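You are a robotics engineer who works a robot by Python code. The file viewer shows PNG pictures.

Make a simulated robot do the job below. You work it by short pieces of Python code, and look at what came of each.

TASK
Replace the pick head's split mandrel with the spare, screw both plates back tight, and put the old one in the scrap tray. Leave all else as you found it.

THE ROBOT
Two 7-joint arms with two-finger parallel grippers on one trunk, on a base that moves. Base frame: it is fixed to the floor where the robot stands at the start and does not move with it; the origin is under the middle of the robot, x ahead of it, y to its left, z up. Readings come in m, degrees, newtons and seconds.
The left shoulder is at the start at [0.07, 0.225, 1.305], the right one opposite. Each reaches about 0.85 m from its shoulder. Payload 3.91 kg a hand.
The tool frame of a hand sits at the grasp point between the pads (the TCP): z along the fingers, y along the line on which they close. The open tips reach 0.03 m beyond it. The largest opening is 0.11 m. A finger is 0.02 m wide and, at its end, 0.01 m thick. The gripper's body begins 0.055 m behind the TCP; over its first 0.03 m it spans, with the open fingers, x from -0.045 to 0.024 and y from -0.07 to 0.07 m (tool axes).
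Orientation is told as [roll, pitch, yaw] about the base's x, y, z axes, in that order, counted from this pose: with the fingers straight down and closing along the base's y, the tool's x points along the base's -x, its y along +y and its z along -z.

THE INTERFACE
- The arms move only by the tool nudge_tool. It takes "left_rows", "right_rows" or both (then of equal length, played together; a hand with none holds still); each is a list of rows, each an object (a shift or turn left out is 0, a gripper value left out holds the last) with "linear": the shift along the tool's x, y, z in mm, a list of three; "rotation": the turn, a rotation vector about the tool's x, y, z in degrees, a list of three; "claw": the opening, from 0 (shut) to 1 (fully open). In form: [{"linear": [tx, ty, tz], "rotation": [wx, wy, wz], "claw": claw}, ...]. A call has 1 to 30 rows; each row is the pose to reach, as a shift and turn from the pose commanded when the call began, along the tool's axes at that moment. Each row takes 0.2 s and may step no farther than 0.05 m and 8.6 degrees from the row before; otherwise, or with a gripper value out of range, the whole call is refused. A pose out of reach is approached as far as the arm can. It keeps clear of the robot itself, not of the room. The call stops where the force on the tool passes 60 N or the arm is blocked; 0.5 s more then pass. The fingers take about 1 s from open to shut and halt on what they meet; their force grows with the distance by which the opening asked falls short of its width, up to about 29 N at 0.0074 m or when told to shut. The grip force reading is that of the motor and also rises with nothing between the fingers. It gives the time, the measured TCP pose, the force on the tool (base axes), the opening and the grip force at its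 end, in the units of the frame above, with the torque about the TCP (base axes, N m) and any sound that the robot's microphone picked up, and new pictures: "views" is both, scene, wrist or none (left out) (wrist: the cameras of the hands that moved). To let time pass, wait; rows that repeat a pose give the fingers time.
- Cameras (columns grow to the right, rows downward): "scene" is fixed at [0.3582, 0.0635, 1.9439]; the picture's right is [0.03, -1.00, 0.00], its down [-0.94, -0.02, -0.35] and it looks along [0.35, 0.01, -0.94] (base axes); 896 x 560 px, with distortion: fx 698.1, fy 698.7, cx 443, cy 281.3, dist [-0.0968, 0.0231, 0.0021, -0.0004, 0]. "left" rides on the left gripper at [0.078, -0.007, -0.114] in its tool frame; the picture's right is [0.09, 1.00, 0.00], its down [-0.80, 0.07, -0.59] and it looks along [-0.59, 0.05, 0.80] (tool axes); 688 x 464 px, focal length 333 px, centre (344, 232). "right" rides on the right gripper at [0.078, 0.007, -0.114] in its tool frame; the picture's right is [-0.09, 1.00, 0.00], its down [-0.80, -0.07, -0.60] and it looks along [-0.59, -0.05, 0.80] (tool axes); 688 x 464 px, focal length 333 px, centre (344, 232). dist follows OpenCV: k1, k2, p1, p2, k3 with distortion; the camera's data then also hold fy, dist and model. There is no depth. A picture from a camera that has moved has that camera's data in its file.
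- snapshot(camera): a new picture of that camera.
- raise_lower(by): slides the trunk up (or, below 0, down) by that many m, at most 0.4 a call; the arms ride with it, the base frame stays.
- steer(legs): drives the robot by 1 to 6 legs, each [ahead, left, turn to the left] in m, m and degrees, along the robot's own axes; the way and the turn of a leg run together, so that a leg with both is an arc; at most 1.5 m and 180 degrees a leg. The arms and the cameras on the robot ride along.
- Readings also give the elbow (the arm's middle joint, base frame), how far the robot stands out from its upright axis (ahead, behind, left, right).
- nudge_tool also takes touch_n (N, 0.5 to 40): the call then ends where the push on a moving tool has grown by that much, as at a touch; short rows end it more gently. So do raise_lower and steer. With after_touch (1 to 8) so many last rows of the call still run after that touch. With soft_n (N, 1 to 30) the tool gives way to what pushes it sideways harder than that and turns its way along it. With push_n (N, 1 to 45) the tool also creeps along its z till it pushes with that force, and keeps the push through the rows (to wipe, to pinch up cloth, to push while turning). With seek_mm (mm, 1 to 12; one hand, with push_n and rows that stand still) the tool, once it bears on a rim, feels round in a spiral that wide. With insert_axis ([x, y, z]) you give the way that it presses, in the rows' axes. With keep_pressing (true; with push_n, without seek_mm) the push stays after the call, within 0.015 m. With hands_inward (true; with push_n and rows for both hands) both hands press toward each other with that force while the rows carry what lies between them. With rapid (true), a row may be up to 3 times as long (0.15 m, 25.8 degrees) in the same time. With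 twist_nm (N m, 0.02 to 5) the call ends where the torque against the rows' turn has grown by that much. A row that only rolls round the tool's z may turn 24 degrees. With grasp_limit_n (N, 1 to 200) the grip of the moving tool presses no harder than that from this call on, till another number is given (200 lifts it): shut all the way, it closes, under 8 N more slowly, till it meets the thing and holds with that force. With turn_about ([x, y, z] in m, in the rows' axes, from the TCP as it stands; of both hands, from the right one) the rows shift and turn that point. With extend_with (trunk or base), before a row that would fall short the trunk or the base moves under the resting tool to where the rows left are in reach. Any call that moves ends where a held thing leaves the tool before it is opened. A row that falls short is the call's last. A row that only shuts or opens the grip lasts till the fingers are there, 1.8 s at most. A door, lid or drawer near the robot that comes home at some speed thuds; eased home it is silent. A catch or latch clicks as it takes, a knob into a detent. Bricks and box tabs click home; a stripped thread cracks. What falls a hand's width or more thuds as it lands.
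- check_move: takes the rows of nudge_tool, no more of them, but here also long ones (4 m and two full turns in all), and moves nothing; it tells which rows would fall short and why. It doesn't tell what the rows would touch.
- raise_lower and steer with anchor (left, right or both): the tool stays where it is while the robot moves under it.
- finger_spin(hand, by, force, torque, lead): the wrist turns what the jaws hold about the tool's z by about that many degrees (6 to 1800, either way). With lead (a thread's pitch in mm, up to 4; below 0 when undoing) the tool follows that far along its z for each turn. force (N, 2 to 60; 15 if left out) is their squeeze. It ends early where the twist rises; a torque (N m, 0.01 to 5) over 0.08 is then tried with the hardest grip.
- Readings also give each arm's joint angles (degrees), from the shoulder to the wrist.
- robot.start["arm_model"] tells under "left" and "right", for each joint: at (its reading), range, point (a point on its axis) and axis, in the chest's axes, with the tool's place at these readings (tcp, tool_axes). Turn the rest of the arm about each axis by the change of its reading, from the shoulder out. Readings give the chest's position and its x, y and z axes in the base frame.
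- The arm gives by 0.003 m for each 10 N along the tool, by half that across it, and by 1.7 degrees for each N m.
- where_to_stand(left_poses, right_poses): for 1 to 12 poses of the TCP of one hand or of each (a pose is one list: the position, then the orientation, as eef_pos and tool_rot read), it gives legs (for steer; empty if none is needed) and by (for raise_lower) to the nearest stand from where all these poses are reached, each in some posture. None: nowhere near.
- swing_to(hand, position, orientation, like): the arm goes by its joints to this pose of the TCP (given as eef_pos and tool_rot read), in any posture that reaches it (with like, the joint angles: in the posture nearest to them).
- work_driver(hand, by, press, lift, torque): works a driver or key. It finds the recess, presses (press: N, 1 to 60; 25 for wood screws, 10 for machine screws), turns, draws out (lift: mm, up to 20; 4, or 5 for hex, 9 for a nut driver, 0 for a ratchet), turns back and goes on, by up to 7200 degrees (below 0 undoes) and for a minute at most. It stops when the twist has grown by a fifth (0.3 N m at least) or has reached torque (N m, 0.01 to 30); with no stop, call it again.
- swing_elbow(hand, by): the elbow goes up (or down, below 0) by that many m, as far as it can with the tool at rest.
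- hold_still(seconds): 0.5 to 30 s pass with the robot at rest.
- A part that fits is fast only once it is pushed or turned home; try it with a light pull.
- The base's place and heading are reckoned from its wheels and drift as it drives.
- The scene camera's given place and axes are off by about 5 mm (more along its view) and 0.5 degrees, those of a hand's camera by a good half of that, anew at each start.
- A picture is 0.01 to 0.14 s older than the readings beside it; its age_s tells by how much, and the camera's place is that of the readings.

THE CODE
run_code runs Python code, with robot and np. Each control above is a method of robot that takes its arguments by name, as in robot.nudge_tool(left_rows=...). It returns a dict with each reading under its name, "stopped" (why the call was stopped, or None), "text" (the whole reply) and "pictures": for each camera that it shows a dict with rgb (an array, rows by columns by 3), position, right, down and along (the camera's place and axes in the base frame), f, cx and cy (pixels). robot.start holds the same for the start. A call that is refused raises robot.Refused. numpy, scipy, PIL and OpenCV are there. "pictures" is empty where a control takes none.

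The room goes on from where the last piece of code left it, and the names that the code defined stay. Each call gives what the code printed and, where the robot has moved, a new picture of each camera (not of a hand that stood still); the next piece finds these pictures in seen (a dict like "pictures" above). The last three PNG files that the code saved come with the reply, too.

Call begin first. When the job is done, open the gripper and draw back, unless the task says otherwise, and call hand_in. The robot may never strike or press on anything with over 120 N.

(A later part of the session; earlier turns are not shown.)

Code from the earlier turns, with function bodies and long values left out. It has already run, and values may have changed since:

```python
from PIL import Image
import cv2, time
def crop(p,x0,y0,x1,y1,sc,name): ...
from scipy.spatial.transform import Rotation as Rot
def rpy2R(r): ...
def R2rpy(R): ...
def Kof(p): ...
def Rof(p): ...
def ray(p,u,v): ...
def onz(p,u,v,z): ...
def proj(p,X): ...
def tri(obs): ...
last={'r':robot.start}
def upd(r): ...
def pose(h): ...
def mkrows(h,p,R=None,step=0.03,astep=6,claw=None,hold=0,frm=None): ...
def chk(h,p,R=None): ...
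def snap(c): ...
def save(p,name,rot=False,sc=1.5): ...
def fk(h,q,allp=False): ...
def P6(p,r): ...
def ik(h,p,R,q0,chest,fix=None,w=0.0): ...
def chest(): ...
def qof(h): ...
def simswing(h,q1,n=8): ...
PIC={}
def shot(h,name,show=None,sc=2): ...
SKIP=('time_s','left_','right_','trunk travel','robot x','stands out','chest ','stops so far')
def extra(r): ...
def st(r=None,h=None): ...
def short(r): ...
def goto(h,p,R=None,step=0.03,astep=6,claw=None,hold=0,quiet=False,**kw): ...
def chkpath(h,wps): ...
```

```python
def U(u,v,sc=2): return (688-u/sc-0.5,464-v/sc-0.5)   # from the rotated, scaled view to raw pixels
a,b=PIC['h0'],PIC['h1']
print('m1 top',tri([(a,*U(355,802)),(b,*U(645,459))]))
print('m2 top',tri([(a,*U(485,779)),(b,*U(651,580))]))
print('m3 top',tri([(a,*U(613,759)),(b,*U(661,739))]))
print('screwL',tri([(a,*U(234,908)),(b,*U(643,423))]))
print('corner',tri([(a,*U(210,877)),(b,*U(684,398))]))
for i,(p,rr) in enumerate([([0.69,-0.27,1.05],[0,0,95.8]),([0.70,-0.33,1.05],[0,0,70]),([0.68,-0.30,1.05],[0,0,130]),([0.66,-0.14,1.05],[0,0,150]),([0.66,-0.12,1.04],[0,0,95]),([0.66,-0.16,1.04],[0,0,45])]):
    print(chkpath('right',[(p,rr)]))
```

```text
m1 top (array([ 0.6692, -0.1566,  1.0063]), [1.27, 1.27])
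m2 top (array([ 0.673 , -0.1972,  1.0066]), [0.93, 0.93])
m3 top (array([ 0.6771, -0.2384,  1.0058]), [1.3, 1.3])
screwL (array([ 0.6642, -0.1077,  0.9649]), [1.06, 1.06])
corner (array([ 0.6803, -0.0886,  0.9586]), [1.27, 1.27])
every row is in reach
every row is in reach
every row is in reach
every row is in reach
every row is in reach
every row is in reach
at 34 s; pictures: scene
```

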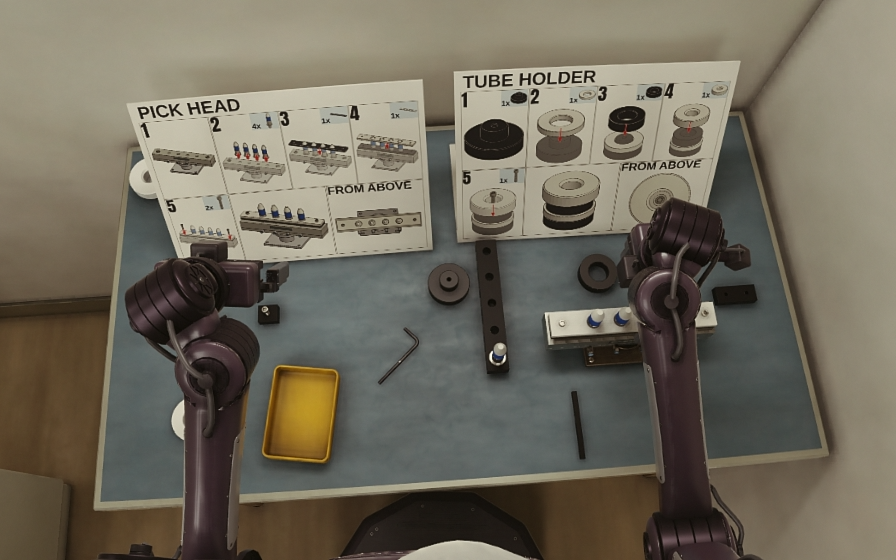

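```python
r=upd(robot.raise_lower(by=0.027)); print(r['trunk travel left (down, up)'],r['chest position'])
views=[([0.69,-0.27,1.07],[0,0,95.8]),([0.70,-0.32,1.06],[0,0,65]),([0.68,-0.28,1.06],[0,0,135]),([0.66,-0.2,1.06],[0,0,145]),([0.66,-0.10,1.05],[0,0,95]),([0.66,-0.16,1.06],[0,-8,45]),([0.66,-0.2,1.06],[0,-15,0]),([0.66,-0.2,1.06],[0,-15,-45]),([0.68,-0.2,1.06],[0,0,-85]),([0.67,-0.14,1.06],[0,0,-120])]
for i,(p,rr) in enumerate(views):
    r=goto('right',p,rpy2R(rr))
    if r['stopped'] or short(r): break
    upd(robot.hold_still(seconds=0.5))
    shot('right','c%d'%i)
def sheet(names,fn,cols=2,sc=1):
    ims=[Image.fromarray(np.asarray(PIC[n]['rgb']).astype(np.uint8)).crop((0,0,688,300)).rotate(180) for n in names]
    W=Image.new('RGB',(688*cols,300*((len(ims)+cols-1)//cols)))
    for i,im in enumerate(ims): W.paste(im,(688*(i%cols),300*(i//cols)))
    W.save(fn)
sheet([k for k in PIC if k[0]=='c'],'a.png')
```

```text
[-0.937, 0.003] [0.213, 0.0528, 1.4411]
right [0.6888, -0.2695, 1.0696] [0.3, -0.1, 95.5] F [0.7, -0.9, -0.5] T [-0.01, 0.04, 0.01] w 0.1097 gf 0.0 q [10, 9, 4, 100, 23, -112, -122]
right [0.7009, -0.323, 1.0586] [-0.3, 0.1, 65.4] F [-0.5, 0.1, -0.4] T [-0.01, 0.01, -0.01] w 0.1097 gf 0.0 q [13, 12, 7, 92, 31, -109, -105]
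right [0.6811, -0.2787, 1.0612] [-0.3, -0.3, 135.0] F [0.3, 0.8, -0.6] T [-0.02, 0.01, 0.05] w 0.1097 gf 0.1 q [8, 5, 12, 101, 9, -110, -156]
right [0.6584, -0.1999, 1.0596] [0.3, 0.1, 145.2] F [0.5, -0.4, -1.1] T [0.02, 0.01, 0.02] w 0.1097 gf 0.1 q [2, 2, 2, 108, 6, -110, -152]
right [0.6598, -0.0998, 1.0516] [0.2, 0.0, 94.8] F [0.3, -1.2, -0.5] T [-0.05, -0.02, 0.03] w 0.1097 gf 0.0 q [6, 7, -21, 105, 25, -110, -98]
right [0.6614, -0.1612, 1.0594] [0.1, -8.2, 45.1] F [-0.8, -0.1, 0.5] T [0.0, 0.03, -0.01] w 0.1097 gf 0.0 q [3, 7, -12, 109, 44, -108, -75]
right [0.6591, -0.2002, 1.0596] [-0.1, -15.2, -0.4] F [0.5, 0.2, -0.8] T [-0.01, 0.0, 0.01] w 0.1097 gf 0.1 q [-1, 13, -14, 113, 62, -98, -44]
right [0.6602, -0.1992, 1.0568] [-0.1, -15.0, -0.8] F [0.7, -0.3, 0.7] T [-0.01, 0.01, 0.02] w 0.1097 gf 0.1 q [0, 13, -15, 112, 62, -98, -44]
  >> right hand out of reach, approached as far as the arm can: row 1 (row 1: the arm would meet the robot's body; short by 0.0 m and 5.0 degrees)
at 52 s; pictures: scene, right, left, a.png
```

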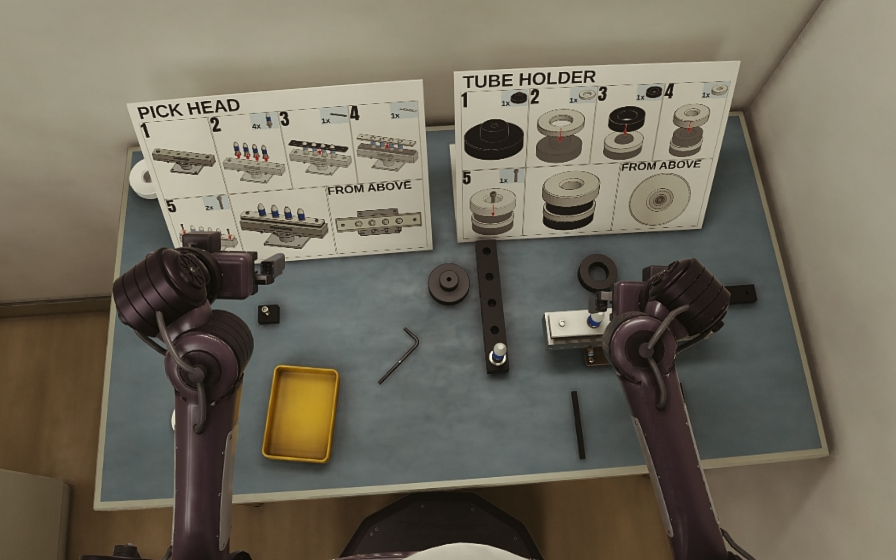

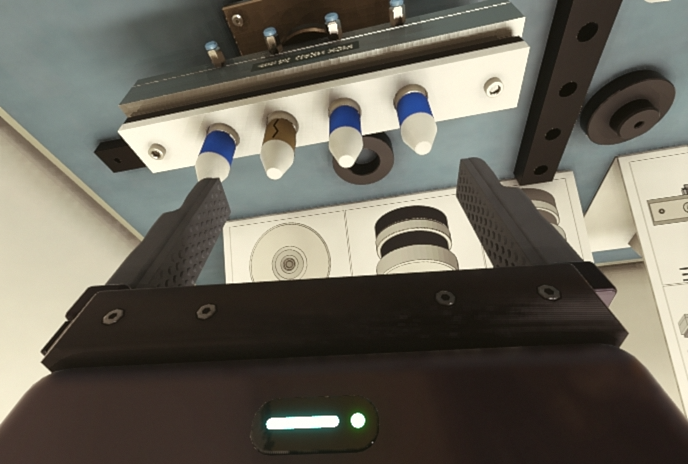

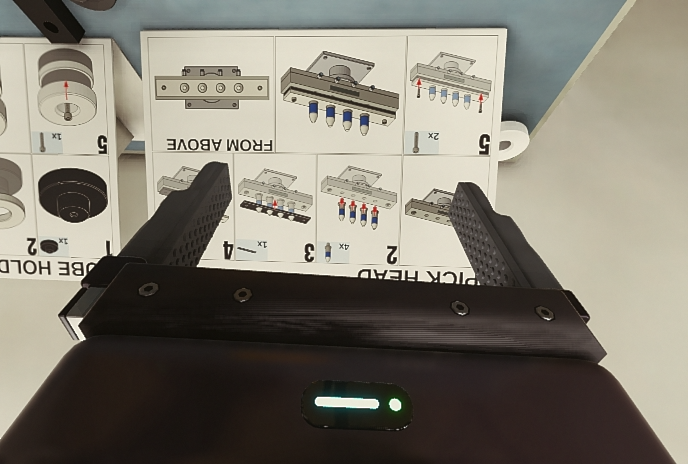

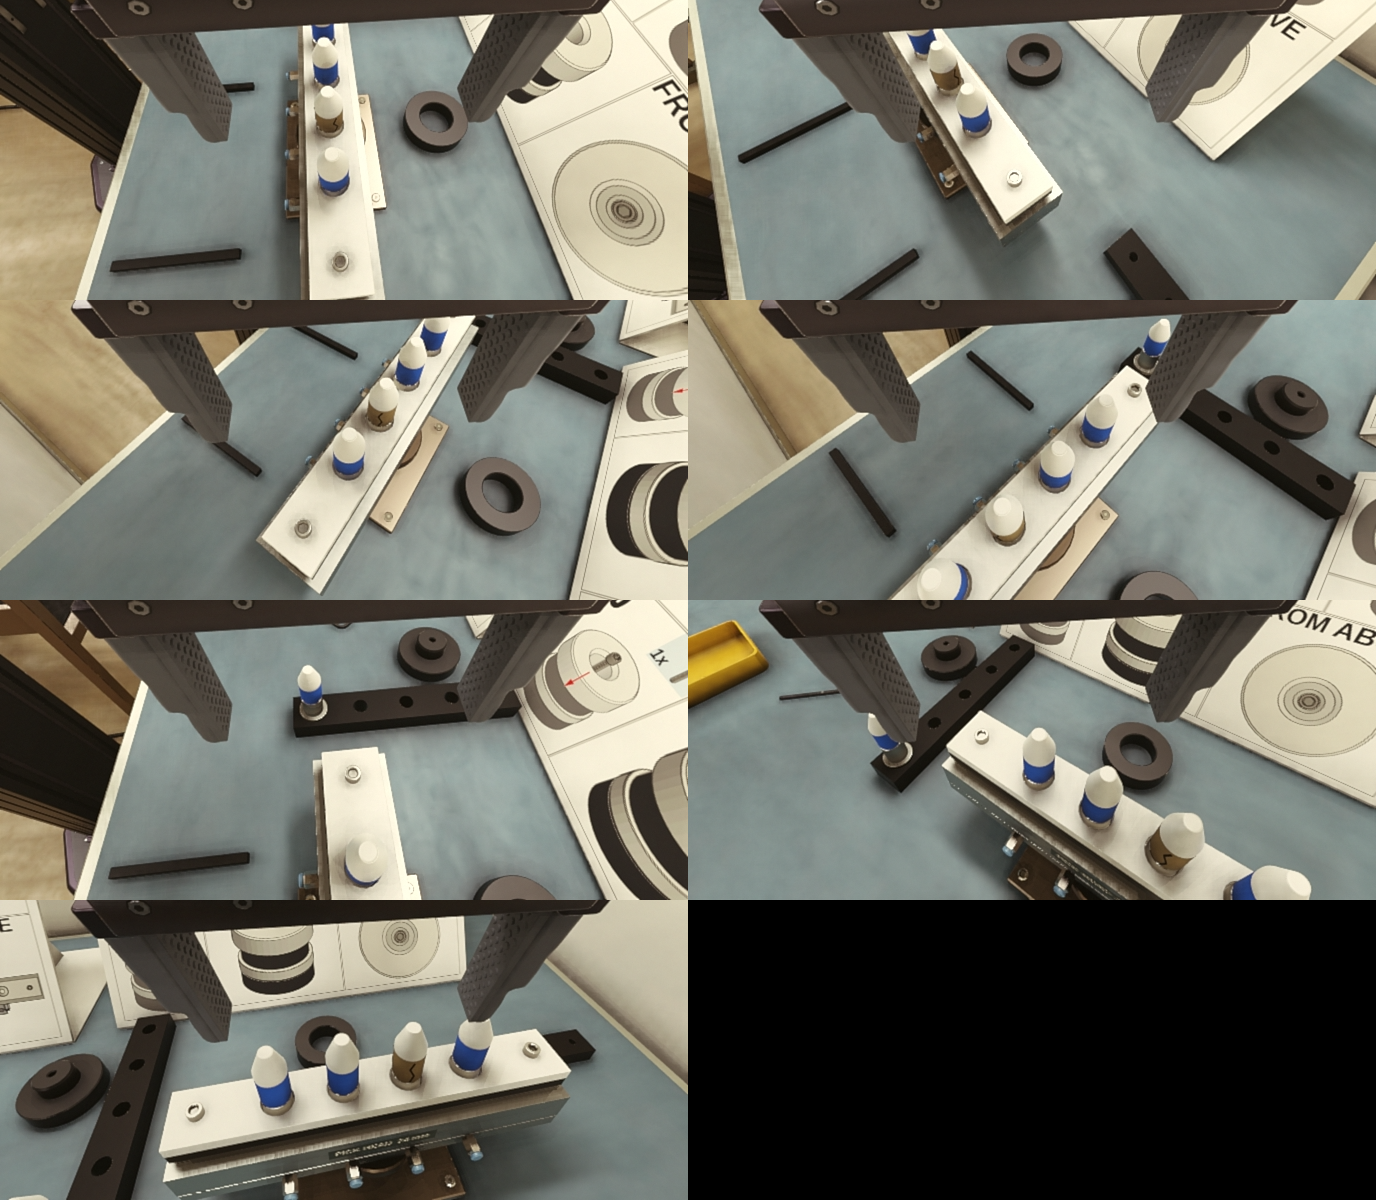

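```python
def T(x,y): return (687-(x%688),299-(y%300))
Pc=tri([(PIC['c0'],*T(624,211)),(PIC['c5'],*T(1311,701)),(PIC['c6'],*T(401,937)),(PIC['h0'],*U(704,567))]);print(Pc)
Pr=tri([(PIC['h0'],*U(833,644)),(PIC['c1'],*T(1216,160))]);print(Pr)
Pl=tri([(PIC['h0'],*U(174,741)),(PIC['c6'],*T(119,1027))]);print(Pl)
n=np.cross(Pr[0]-Pc[0],Pl[0]-Pc[0]);n/=np.linalg.norm(n);print(n)
PLANES=[(n,n@Pc[0])]+[(np.array([0,0,1.]),z) for z in (0.847,0.855,0.865,0.875,0.958,0.964)]
def gray(p): return cv2.cvtColor(np.asarray(p['rgb']).astype(np.uint8),cv2.COLOR_RGB2GRAY).astype(np.float32)
def Hpl(a,b,pl):
    n,d=pl; Ra,Rb=Rof(a),Rof(b); oa,ob=np.array(a['position']),np.array(b['position'])
    return Kof(b)@Rb.T@(np.eye(3)+np.outer(oa-ob,n)/(d-n@oa))@Ra@np.linalg.inv(Kof(a))
def handmask(h):
    m=np.ones((464,688),np.uint8)*255
    if h=='right':
        cv2.fillPoly(m,[np.array([[0,464],[0,340],[80,280],[160,205],[200,170],[226,170],[238,210],[205,275],[485,258],[450,200],[455,150],[490,152],[530,190],[590,255],[688,330],[688,464]])],0)
    else:
        cv2.fillPoly(m,[np.array([[0,464],[0,340],[80,255],[165,190],[205,155],[235,155],[238,205],[205,260],[480,275],[440,215],[455,175],[485,175],[525,215],[590,285],[688,350],[688,464]])],0)
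    return m
def subpk(C):
    _,mx,_,(x,y)=cv2.minMaxLoc(C)
    if x in (0,C.shape[1]-1) or y in (0,C.shape[0]-1): return None
    gx=(C[y,x+1]-C[y,x-1])/2;gy=(C[y+1,x]-C[y-1,x])/2
    Hh=np.array([[C[y,x+1]-2*mx+C[y,x-1],(C[y+1,x+1]-C[y+1,x-1]-C[y-1,x+1]+C[y-1,x-1])/4],[0,C[y+1,x]-2*mx+C[y-1,x]]]);Hh[1,0]=Hh[0,1]
    ev=np.linalg.eigvalsh(-Hh)
    if ev[0]<0.015: return None
    d=-np.linalg.solve(Hh,[gx,gy])
    if np.abs(d).max()>1: return None
    return x+d[0],y+d[1],mx
def tracks(names,planes,hw=7,sr=9,thr=0.9):
    out=[]
    G={n:cv2.GaussianBlur(gray(PIC[n]),(0,0),0.7) for n in names}
    M={n:cv2.erode(handmask(PIC[n]['hand']),np.ones((2*hw+3,2*hw+3))) for n in names}
    for na in names:
        a=PIC[na]; cs=cv2.goodFeaturesToTrack(G[na],150,0.01,8,mask=M[na])
        if cs is None: continue
        cs=cs[:,0].astype(int); best={}
        for pi,pl in enumerate(planes):
            W={nb:(Hpl(a,PIC[nb],pl)) for nb in names if nb!=na}
            Wi={nb:cv2.warpPerspective(G[nb],H,(688,464),flags=cv2.INTER_CUBIC|cv2.WARP_INVERSE_MAP) for nb,H in W.items()}
            for ci,(u,v) in enumerate(cs):
                if min(u,v)<hw+sr or u>687-hw-sr: continue
                t=G[na][v-hw:v+hw+1,u-hw:u+hw+1]; obs=[];sc=0
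                for nb,H in W.items():
                    x=H@[u,v,1]; 
                    x=x[:2]/x[2]
                    if not(12<x[0]<675 and 12<x[1]<400) or not M[nb][int(x[1]),int(x[0])]: continue
                    k=subpk(cv2.matchTemplate(Wi[nb][v-hw-sr:v+hw+sr+1,u-hw-sr:u+hw+sr+1],t,cv2.TM_CCOEFF_NORMED))
                    if k is None or k[2]<thr: continue
                    x=H@[u+k[0]-sr,v+k[1]-sr,1]; obs.append((nb,x[0]/x[2],x[1]/x[2])); sc+=k[2]
                if len(obs)>=2 and sc>best.get(ci,(0,))[0]: best[ci]=(sc,[(na,float(u),float(v))]+obs)
        out+=[b[1] for b in best.values()]
    return out
names=['h0','h1']+['c%d'%i for i in range(7)]
TR=tracks(names,PLANES); print(len(TR),sum(map(len,TR)))
XX=np.array([tri([(PIC[n],u,v) for n,u,v in t])[0] for t in TR]); print(np.histogram(XX[:,2],bins=np.arange(0.8,1.1,0.02)))
```

```text
(array([ 0.8928, -0.2888,  0.9233]), [1.74, 2.31, 2.59, 1.06])
(array([ 0.8773, -0.3765,  0.8596]), [1.41, 1.41])
(array([0.8032, 0.0199, 0.8948]), [0.35, 0.35])
[ 0.8512  0.2023 -0.4843]
114 428
(array([ 0,  0, 13, 37, 24, 11,  3, 12, 12,  2,  0,  0,  0,  0,  0]), array([0.8 , 0.82, 0.84, 0.86, 0.88, 0.9 , 0.92, 0.94, 0.96, 0.98, 1.  ,
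       1.02, 1.04, 1.06, 1.08, 1.1 ]))
at 52 s; pictures: none, as the robot has not moved
```

```python
e1=np.array([-0.0995,0.995,0]);up=np.array([np.sin(0.3)*0.995,np.sin(0.3)*0.0995,np.cos(0.3)]);n=np.cross(e1,up)
PLANES[0]=(n,n@Pc[0])
TR=tracks(names,PLANES); print(len(TR),sum(map(len,TR)))
from scipy.sparse import lil_matrix
def BA(TR,names,sp=0.0003,sr=0.06,fitf=False,verbose=True):
    X0=np.array([tri([(PIC[n],u,v) for n,u,v in t])[0] for t in TR])
    ni={n:i for i,n in enumerate(names)}
    O=np.array([(ti,ni[n],u,v) for ti,t in enumerate(TR) for n,u,v in t]); ti=O[:,0].astype(int); vi=O[:,1].astype(int)
    Rn=np.array([Rof(PIC[n]) for n in names]); on=np.array([PIC[n]['position'] for n in names]); nv=len(names)
    def f(x):
        dR=Rot.from_rotvec(x[:3],degrees=True).as_matrix(); dt=x[3:6]/1000; ff=333.4+(x[6] if fitf else 0)
        pv=x[7:7+6*nv].reshape(nv,6); X=x[7+6*nv:].reshape(-1,3)/1000
        Rv=Rot.from_rotvec(pv[:,:3],degrees=True).as_matrix()@Rn@dR; ov=on+Rn@dt+pv[:,3:]/1000
        Xc=np.einsum('nij,ni->nj',Rv[vi],X[ti]-ov[vi])
        e=np.c_[Xc[:,0]/Xc[:,2]*ff+344-O[:,2],Xc[:,1]/Xc[:,2]*ff+232-O[:,3]]
        er=np.linalg.norm(e,axis=1,keepdims=True)+1e-9
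        e=e/er*np.sqrt(np.log1p((er/0.5)**2))*0.5/0.4
        f.er=er
        return np.concatenate([e.ravel(),(pv[:,:3]/sr).ravel(),(pv[:,3:]/(sp*1000)).ravel(),x[:3]/0.5,x[3:6]/4,[x[6]/3]])
    x0=np.concatenate([np.zeros(7+6*nv),X0.ravel()*1000])
    m=2*len(O)+6*nv+7; Sp=lil_matrix((m,len(x0)),dtype=int)
    for k in range(len(O)):
        Sp[2*k:2*k+2,:7]=1; Sp[2*k:2*k+2,7+6*vi[k]:13+6*vi[k]]=1; Sp[2*k:2*k+2,7+6*nv+3*ti[k]:10+6*nv+3*ti[k]]=1
    Sp[2*len(O):,:7+6*nv]=1
    from scipy.optimize._numdiff import approx_derivative, group_columns
    import scipy.sparse as sps, scipy.sparse.linalg as spl
    Sp=Sp.tocsr(); g=group_columns(Sp); x=x0.copy(); lam=1e-3
    for it in range(40):
        r0=f(x); J=approx_derivative(f,x,method='2-point',abs_step=1e-4,sparsity=(Sp,g)); H=(J.T@J).tocsc()
        while lam<1e6:
            dx=spl.spsolve(H+lam*sps.diags(H.diagonal()+1e-6),-J.T@r0)
            if (f(x+dx)**2).sum()<(r0**2).sum(): x=x+dx; lam=max(lam/5,1e-9); break
            lam*=5
    f(x); cov=np.linalg.inv(H.toarray()+1e-9*np.eye(len(x)))[:7,:7]
    if verbose:
        print('dR',x[:3],'dt',x[3:6],'df',x[6],'sd',np.sqrt(np.diag(cov)),'median err',np.median(f.er),'frac>1',(f.er>1).mean())
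        print(np.round(x[7:7+6*nv].reshape(nv,6),2))
    return x[:7],x[7+6*nv:].reshape(-1,3)/1000
cal,XX=BA(TR,names)
cal2,XX2=BA(TR,names,fitf=True)
```

```text
133 501
dR [ 0.1811  0.0032 -0.2106] dt [ 2.4672 -0.6517  3.3265] df 0.0 sd [0.0495 0.0837 0.0824 0.3325 0.9881 1.0814 3.    ] median err 0.1814090547255904 frac>1 0.11377245508982035
[[-0.02  0.02 -0.01  0.46  0.17 -0.28]
 [-0.1   0.01 -0.04  0.41 -0.34 -0.16]
 [ 0.05 -0.03  0.04  0.12  0.32  0.08]
 [ 0.08  0.    0.06  0.04  0.11  0.34]
 [-0.04  0.02  0.04 -0.33 -0.29 -0.19]
 [ 0.04 -0.01 -0.05 -0.04 -0.13  0.67]
 [ 0.05 -0.08 -0.06  0.22  0.43 -0.41]
 [ 0.    0.11 -0.01 -0.4  -0.02 -0.28]
 [-0.02 -0.03  0.02 -0.46 -0.23  0.23]]
dR [ 0.1822  0.0065 -0.2145] dt [ 2.4687 -0.6102  3.4356] df -0.20834638335429612 sd [0.0495 0.0841 0.0829 0.3324 0.9914 1.1079 0.4837] median err 0.18318129837929314 frac>1 0.11177644710578842
[[-0.02  0.02 -0.01  0.45  0.17 -0.27]
 [-0.1   0.01 -0.04  0.41 -0.34 -0.17]
 [ 0.05 -0.03  0.04  0.13  0.32  0.07]
 [ 0.08  0.    0.06  0.04  0.1   0.34]
 [-0.04  0.02  0.04 -0.33 -0.28 -0.18]
 [ 0.04 -0.01 -0.05 -0.05 -0.14  0.68]
 [ 0.05 -0.07 -0.05  0.21  0.42 -0.41]
 [ 0.    0.11 -0.01 -0.4  -0.02 -0.29]
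 [-0.02 -0.03  0.02 -0.46 -0.23  0.24]]
at 52 s; pictures: none, as the robot has not moved
```

```python
CAL={'right':cal,'left':np.zeros(7)}
def C(n):
    p=PIC[n] if isinstance(n,str) else n
    if p.get('hand','scene')=='scene': return p
    c=CAL[p['hand']]; q=dict(p); R=Rof(p)
    q['position']=np.array(p['position'])+R@c[3:6]/1000
    R=R@Rot.from_rotvec(c[:3],degrees=True).as_matrix(); q['right'],q['down'],q['along']=R.T
    return q
from PIL import ImageDraw
def ortho(n,c,w,h,res=0.0002,ang=0,grid=0.005,marks=(),gamma=1.0,U_=None,V_=None):
    """view of the horizontal plane through c; picture up = +x (turned by ang), right = -y"""
    p=C(n); a=np.radians(ang); ex=np.array([np.cos(a),np.sin(a),0]); ey=np.array([-np.sin(a),np.cos(a),0])
    Uv=-ey if U_ is None else np.array(U_,float); Vv=ex if V_ is None else np.array(V_,float)
    W,H=int(round(w/res)),int(round(h/res))
    uu,vv=np.meshgrid((np.arange(W)-(W-1)/2)*res,-(np.arange(H)-(H-1)/2)*res)
    X=np.array(c)+uu[...,None]*Uv+vv[...,None]*Vv
    if p.get('dist') is not None: m=proj(p,X.reshape(-1,3)).reshape(H,W,2)
    else:
        Xc=(X-p['position'])@Rof(p); m=Xc[...,:2]/Xc[...,2:]*p['f']+[p['cx'],p['cy']]
    im=cv2.remap(np.asarray(p['rgb']).astype(np.uint8),m[...,0].astype(np.float32),m[...,1].astype(np.float32),cv2.INTER_CUBIC)
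    if gamma!=1: im=((im/255.)**gamma*255).astype(np.uint8)
    im=Image.fromarray(im); d=ImageDraw.Draw(im)
    if grid:
        for i in range(-int(w/2/grid),int(w/2/grid)+1):
            for j in range(-int(h/2/grid),int(h/2/grid)+1):
                x=(W-1)/2+i*grid/res;y=(H-1)/2-j*grid/res; k=4 if i==j==0 else 1
                col=(255,0,0) if (i==0 or j==0) else (0,255,0)
                d.line([x-k,y,x+k,y],fill=col);d.line([x,y-k,x,y+k],fill=col)
    for mk in marks:
        x=(W-1)/2+mk[0]/res;y=(H-1)/2-mk[1]/res;r_=mk[2]/res; d.ellipse([x-r_,y-r_,x+r_,y+r_],outline=(255,0,255))
    d.text((2,2),n if isinstance(n,str) else '',fill=(255,255,0))
    return im
def tile(ims,fn,cols=4):
    w=max(i.width for i in ims)+4;h=max(i.height for i in ims)+4
    Wd=Image.new('RGB',(w*min(cols,len(ims)),h*((len(ims)+cols-1)//cols)))
    for i,im in enumerate(ims): Wd.paste(im,(w*(i%cols),h*(i//cols)))
    Wd.save(fn)
def tr(*obs): return tri([(C(n),u,v) for n,u,v in obs])
SL=tr(('c4',*T(352,772)),('c3',*T(1135,387)),('c5',*T(981,734)),('c6',*T(194,1109)),('h1',*U(643,423)));print(SL)
SR=tr(('c0',*T(340,260)),('c1',*T(1015,177)),('c2',*T(303,526)),('c6',*T(532,1047)));print(SR)
tile([ortho(n,SL[0],0.024,0.024,0.00008) for n in ('c4','c3','c5','c6')]+[ortho(n,SR[0],0.024,0.024,0.00008) for n in ('c0','c1','c2','c6')],'a.png')
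ANG=np.degrees(np.arctan2(SR[0][0]-SL[0][0],SL[0][1]-SR[0][1])); print(ANG,np.linalg.norm(SL[0]-SR[0]))
```

```text
(array([ 0.6625, -0.1109,  0.9668]), [0.78, 0.77, 0.76, 0.36, 0.62])
(array([ 0.6856, -0.3244,  0.9637]), [0.52, 1.17, 1.06, 0.51])
6.165078524149542 0.21475179740878816
at 52 s; pictures: a.png
```

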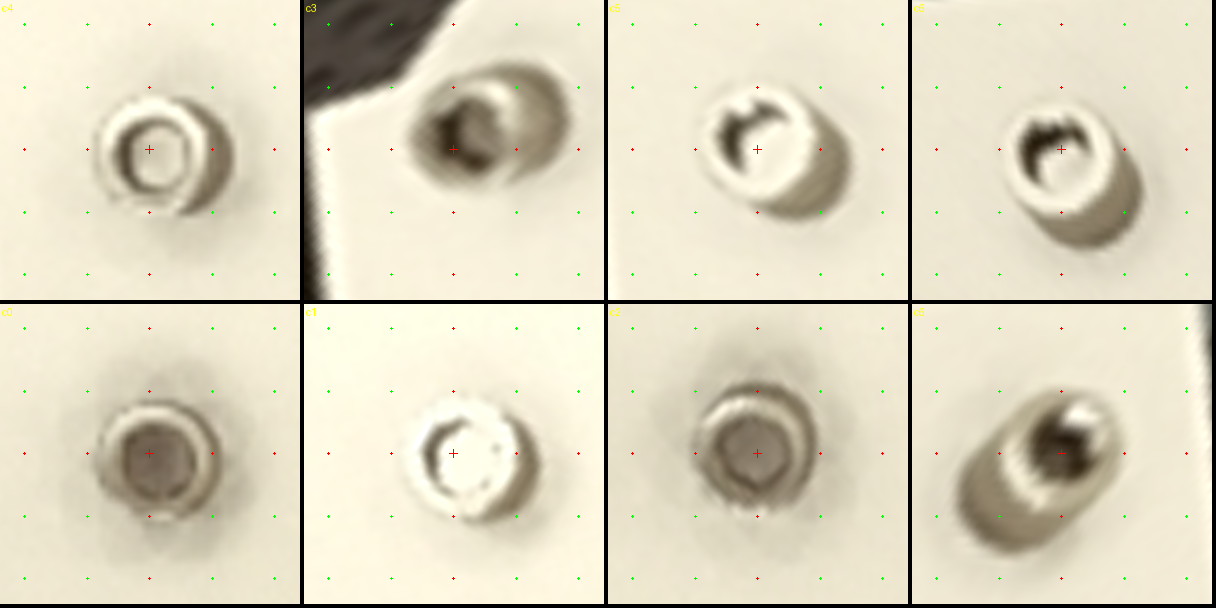

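```python
r=goto('right',[0.62,-0.25,1.07],rpy2R([0,-15,50]))
views=[([0.64,0.40,1.04],[0,-25,0]),([0.66,0.45,0.95],[0,-5,0]),([0.67,0.47,0.92],[0,0,-40]),([0.66,0.45,0.93],[0,0,50]),([0.65,0.30,0.96],[0,0,-20]),([0.65,0.15,0.93],[0,0,0]),([0.65,0.14,0.91],[0,0,-45]),([0.64,0.14,0.92],[0,15,-90]),([0.66,0.15,0.94],[0,-15,-10]),([0.66,0.16,0.94],[0,0,35])]
for i,(p,rr) in enumerate(views):
    r=goto('left',p,rpy2R(rr))
    if r['stopped'] or short(r): break
    upd(robot.hold_still(seconds=0.5))
    shot('left','d%d'%i)
sheet([k for k in PIC if k[0]=='d'],'a.png')
```

```text
right [0.6199, -0.2498, 1.072] [-0.4, -15.2, 50.7] F [-0.1, -0.3, 0.7] T [0.01, -0.04, 0.0] w 0.1097 gf 0.1 q [-4, 0, 11, 117, 44, -111, -102]
left [0.6498, 0.3702, 1.0927] [-0.3, -27.1, 0.2] F [-0.3, 0.2, -0.5] T [-0.01, -0.01, 0.01] w 0.1099 gf 0.1 q [-6, -10, 13, 123, 39, -88, -56]
  >> left hand out of reach, approached as far as the arm can: row 3 (row 3: the arm would meet the robot's body; short by 0.005 m and 0.0 degrees)
Traceback (most recent call last):
  File "code26", line 9, in <module>
    sheet([k for k in PIC if k[0]=='d'],'a.png')
    ~~~~~^^^^^^^^^^^^^^^^^^^^^^^^^^^^^^^^^^^^^^^
  File "code22", line 13, in sheet
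    W.save(fn)
    ~~~~~~^^^^
ValueError: cannot write empty image
at 55 s; pictures: scene, right, left
```

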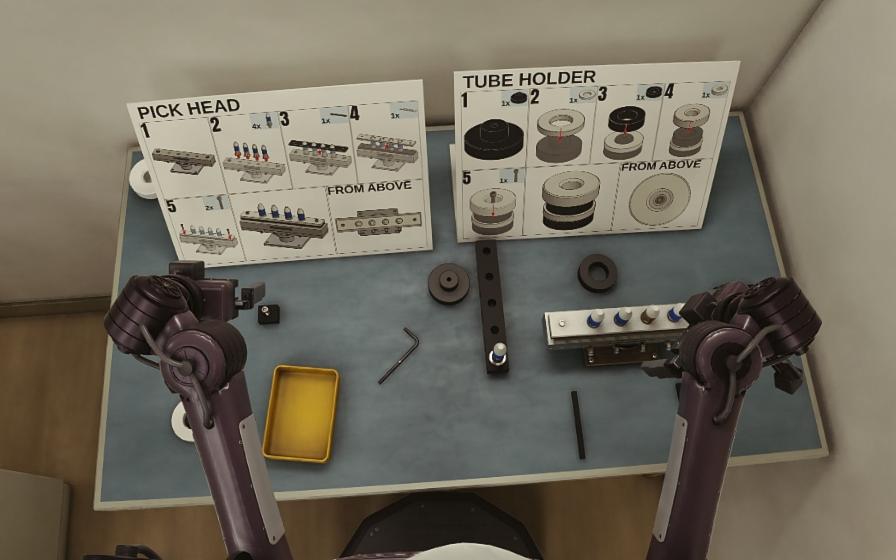

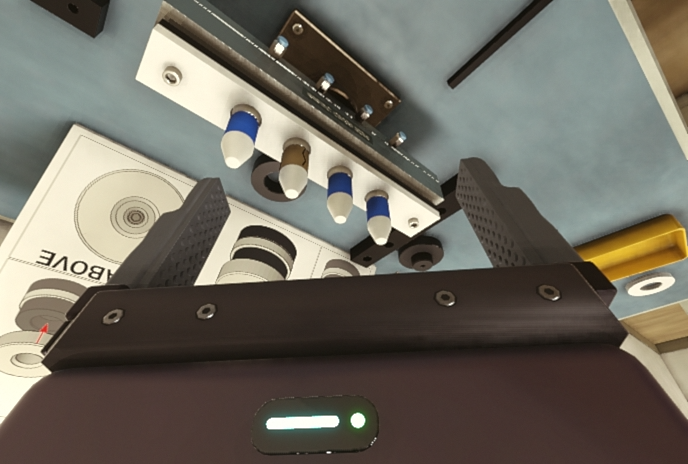

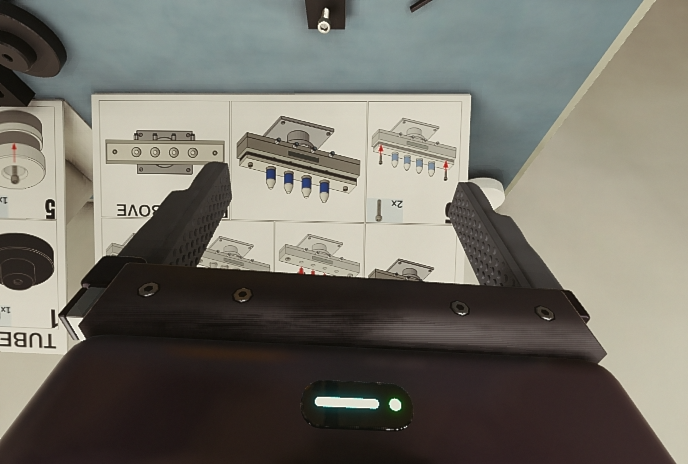

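```python
r=upd(robot.swing_elbow(hand='left',by=0.015)); st(r,'left'); print(r['left_elbow'])
print(chkpath('left',[v for v in views]))
```

```text
left [0.6497, 0.3703, 1.0932] [-0.2, -27.1, 0.3] F [-0.4, -0.2, -0.1] T [-0.03, 0.04, 0.0] w 0.1099 gf 0.0 q [-6, -10, 13, 123, 39, -88, -56]
[0.2681, 0.2282, 1.1451]
left hand would fall short: row 1, 2 (row 1: the arm would meet the robot's body; short by 0.04 m and 1.0 degrees; another posture of the arm reaches the last pose; with extend_with the robot looks for a place from which the rows are in reach)
at 55 s; pictures: scene
```

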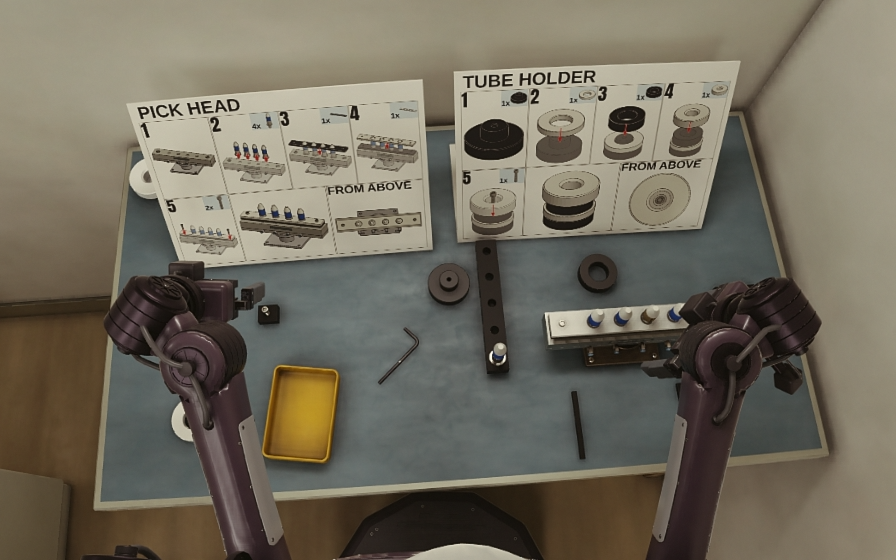

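```python
q,e,el=ik('left',[0.66,0.42,1.02],rpy2R([0,-20,0]),[0,10,0,100,0,-90,0],chest(),fix=(1,12)); print(q,e,el); simswing('left',q,4)
try:
    r=upd(robot.swing_to(hand='left',position=[0.66,0.42,1.02],orientation=[0,-20,0],like=[float(x) for x in q])); st(r,'left')
except robot.Refused as e: print('REF',e)
print(chkpath('left',views[1:]))
```

```text
[  1.645   11.9949  29.0031  98.4485 -83.1333 -71.0293  57.4454] 0.0015961672753725773 [0.3035 0.3491 1.1503]
0.0 el [0.27 0.23 1.14] wr [0.56 0.37 1.26] tcp [0.65 0.37 1.09]
0.25 el [0.28 0.26 1.14] wr [0.6  0.38 1.26] tcp [0.68 0.4  1.09]
0.5 el [0.28 0.29 1.14] wr [0.61 0.38 1.24] tcp [0.7  0.41 1.07]
0.75 el [0.29 0.32 1.14] wr [0.61 0.4  1.22] tcp [0.7  0.41 1.05]
1.0 el [0.3  0.35 1.15] wr [0.6  0.42 1.2 ] tcp [0.66 0.42 1.02]
left [0.6596, 0.4193, 1.0195] [0.2, -20.0, -0.3] F [-0.2, -0.5, 1.0] T [0.02, 0.03, 0.04] w 0.1099 gf 0.2 q [1, 12, 29, 100, -84, -70, 58]
every row is in reach
at 59 s; pictures: scene, left
```

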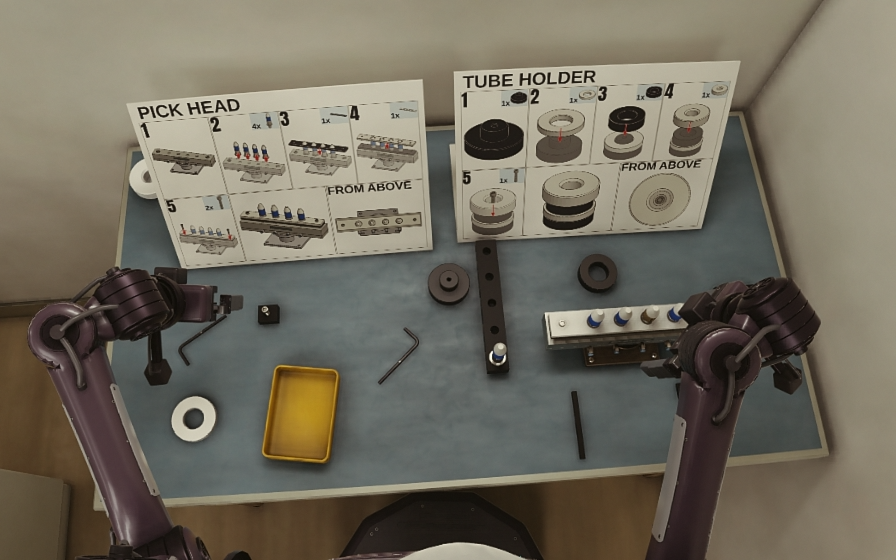

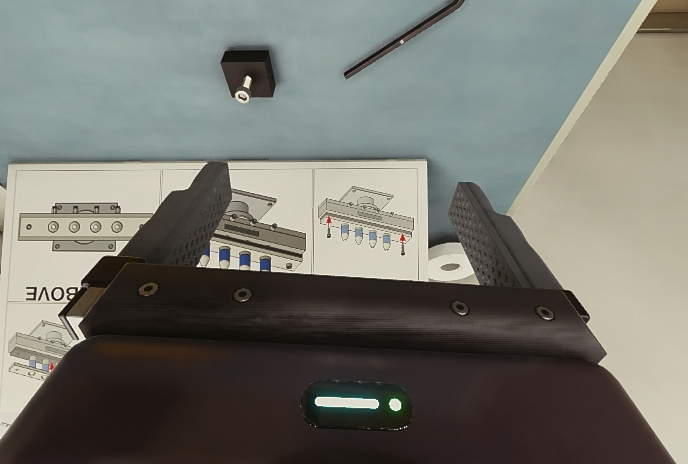

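```python
shot('left','d0')
for i,(p,rr) in enumerate(views):
    if i==0: continue
    r=goto('left',p,rpy2R(rr))
    if r['stopped'] or short(r): break
    upd(robot.hold_still(seconds=0.5))
    shot('left','d%d'%i)
sheet([k for k in PIC if k[0]=='d'],'a.png')
```

```text
left [0.6592, 0.4512, 0.9501] [-0.1, -4.9, 0.2] F [1.0, 0.6, 0.5] T [0.01, -0.04, 0.0] w 0.1099 gf 0.1 q [9, 22, 19, 75, -81, -70, 59]
left [0.6692, 0.4703, 0.9208] [-0.4, -0.1, -39.9] F [-0.6, 0.0, -0.6] T [0.03, 0.02, 0.0] w 0.1099 gf 0.0 q [17, 32, 2, 61, -76, -59, 21]
left [0.6619, 0.4502, 0.9285] [-0.1, 0.0, 50.1] F [0.2, -0.7, -0.1] T [0.03, -0.01, 0.0] w 0.1099 gf 0.0 q [10, 10, 29, 74, -60, -85, 80]
left [0.6486, 0.2977, 0.9608] [0.4, 0.1, -20.1] F [0.0, -0.9, 0.0] T [0.01, -0.02, -0.01] w 0.1099 gf 0.0 q [-2, -1, 5, 97, -10, -95, -16]
left [0.6522, 0.1503, 0.9309] [-0.2, 0.2, 0.0] F [0.2, -0.1, 1.7] T [0.03, -0.02, 0.01] w 0.1099 gf 0.2 q [2, -1, -20, 87, 6, -90, 13]
left [0.6494, 0.1399, 0.909] [0.0, 0.0, -45.1] F [-0.3, 0.5, -0.1] T [0.01, 0.01, 0.04] w 0.1099 gf 0.1 q [3, 0, -19, 83, -15, -86, -12]
left [0.639, 0.1395, 0.9206] [-0.1, 15.0, -90.4] F [-0.3, 0.3, -0.1] T [0.0, 0.0, -0.01] w 0.1099 gf 0.1 q [11, 6, -32, 80, -31, -95, -29]
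left [0.6593, 0.1522, 0.9392] [0.0, -15.4, -9.5] F [0.9, 0.0, 0.5] T [-0.03, -0.01, 0.02] w 0.1099 gf 0.0 q [-4, 5, -22, 96, 4, -75, 10]
left [0.6617, 0.1574, 0.9412] [0.3, 0.2, 34.8] F [0.1, -1.0, -0.6] T [0.02, -0.02, -0.04] w 0.1099 gf 0.2 q [4, -1, -22, 87, 24, -92, 33]
at 86 s; pictures: scene, left, a.png
```

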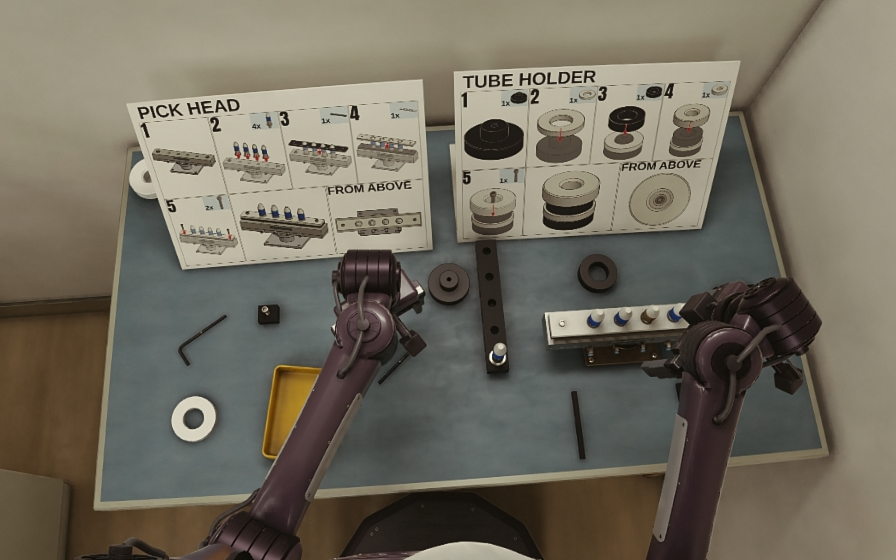

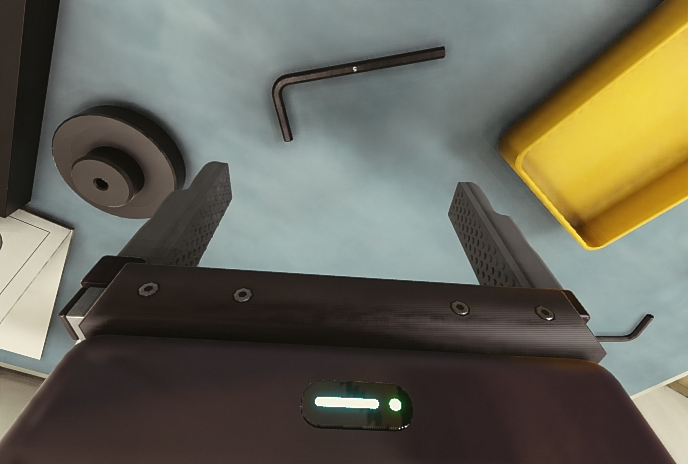

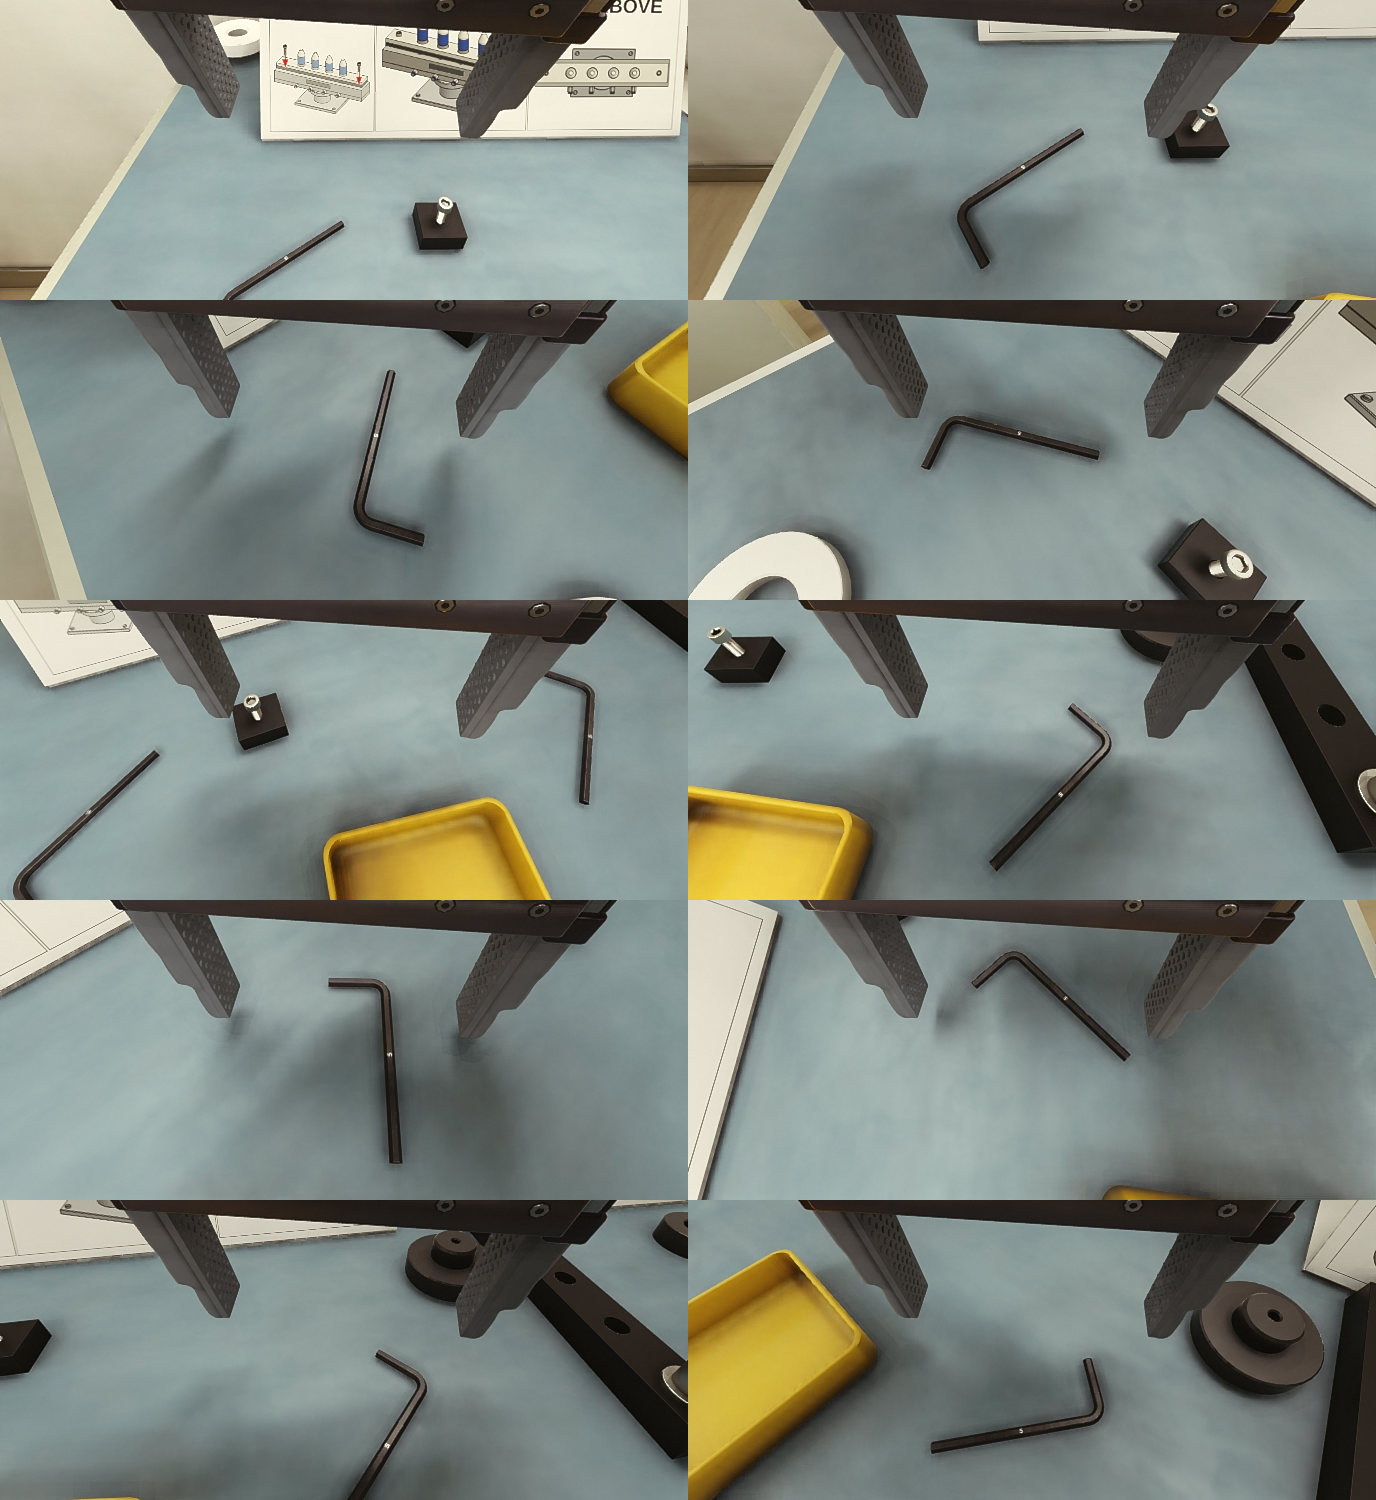

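```python
def T2(x,y): return (687-(x%688),299-(y%300))
k1n=tri([(PIC['d0'],*T(286,258)),(PIC['d1'],*T(1023,167)),(PIC['d2'],*T(376,435)),(PIC['d3'],*T(1019,433)),(PIC['d4'],*T(88,812))]);print(k1n)
k2n=tri([(PIC['d4'],*T(590,737)),(PIC['d5'],*T(1061,794)),(PIC['d6'],*T(390,1054)),(PIC['d7'],*T(1066,998)),(PIC['d8'],*T(387,1445)),(PIC['d9'],*T(1021,1430))]);print(k2n)
dn=['d%d'%i for i in range(10)]
nL=np.cross(e1,up); PL2=[(nL,nL@np.array([0.80,0.3,0.85]))]+[(np.array([0,0,1.]),z) for z in (0.846,0.852,0.86,0.868,0.876,0.885)]
TRl=tracks(dn,PL2,thr=0.88); print(len(TRl),sum(map(len,TRl)))
calL,XL=BA(TRl,dn); CAL['left']=calL
k1n=tr(('d0',*T(286,258)),('d1',*T(1023,167)),('d2',*T(376,435)),('d3',*T(1019,433)),('d4',*T(88,812)));print(k1n)
k2n=tr(('d4',*T(590,737)),('d5',*T(1061,794)),('d6',*T(390,1054)),('d7',*T(1066,998)),('d8',*T(387,1445)),('d9',*T(1021,1430)));print(k2n)
tile([ortho(n,k1n[0],0.02,0.02,0.00007,grid=0) for n in ('d1','d2','d3','d4')]+[ortho(n,k2n[0],0.02,0.02,0.00007,grid=0) for n in ('d5','d6','d7','d9')],'a.png')
```

```text
(array([0.6596, 0.4548, 0.8647]), [1.52, 0.44, 0.88, 2.45, 2.08])
(array([0.622 , 0.1329, 0.8682]), [2.03, 0.53, 0.51, 2.56, 0.59, 1.81])
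61 228
dR [0.2094 0.2573 0.0602] dt [-0.361  -1.2743 -3.2916] df 0.0 sd [0.157  0.0904 0.0641 0.3731 0.6609 0.8204 3.    ] median err 0.18000566513013802 frac>1 0.16666666666666666
[[ 0.08  0.03  0.05 -0.21  0.36 -0.11]
 [-0.   -0.03  0.05  0.15  0.12  0.15]
 [-0.01  0.01 -0.03  0.08 -0.18 -0.22]
 [-0.01 -0.01 -0.02 -0.01 -0.15  0.25]
 [-0.03  0.03  0.08  0.12 -0.15 -0.25]
 [-0.04 -0.   -0.08 -0.16 -0.21  0.44]
 [-0.04  0.03  0.02 -0.47 -0.11  0.45]
 [ 0.03 -0.02  0.03  0.17  0.11 -0.4 ]
 [ 0.06 -0.02 -0.04  0.04  0.16  0.08]
 [ 0.04 -0.02 -0.01  0.24  0.33 -0.37]]
(array([0.6571, 0.4558, 0.8634]), [0.81, 0.53, 0.52, 0.04, 0.66])
(array([0.6203, 0.1326, 0.8642]), [0.47, 0.16, 0.45, 0.58, 0.44, 0.66])
at 86 s; pictures: a.png
```

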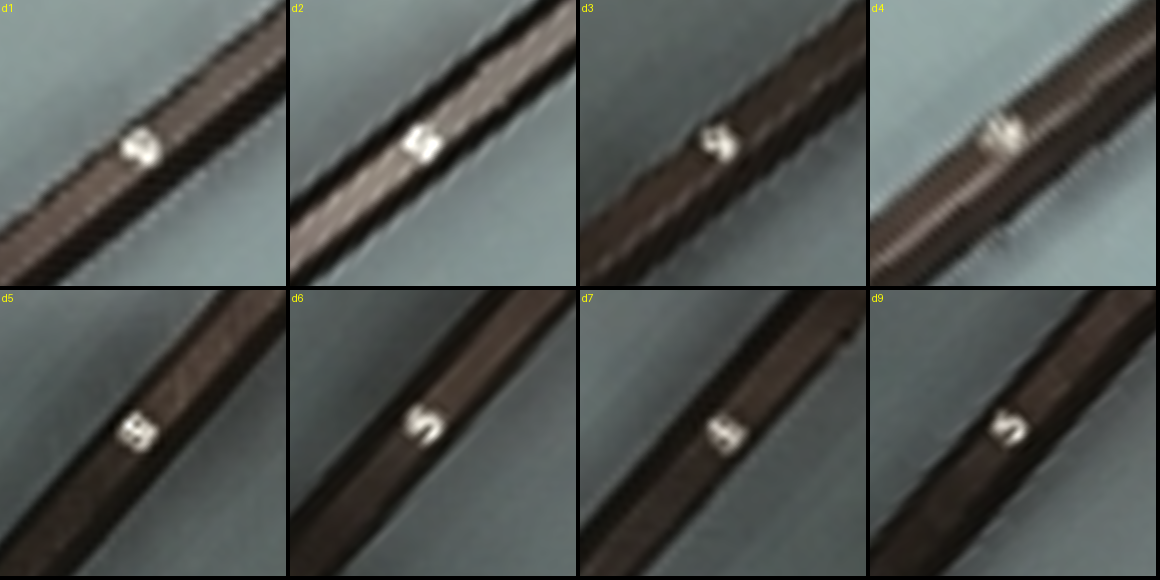

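```python
tile([ortho(n,[0.63,0.13,0.8617],0.12,0.12,0.0002,grid=0.01) for n in ('d5','d6','d7','d9')],'a.png',2)
tile([ortho(n,[0.65,0.46,0.8612],0.12,0.12,0.0002,grid=0.01) for n in ('d2','d3')],'b.png',2)
```

```text
at 86 s; pictures: a.png, b.png
```

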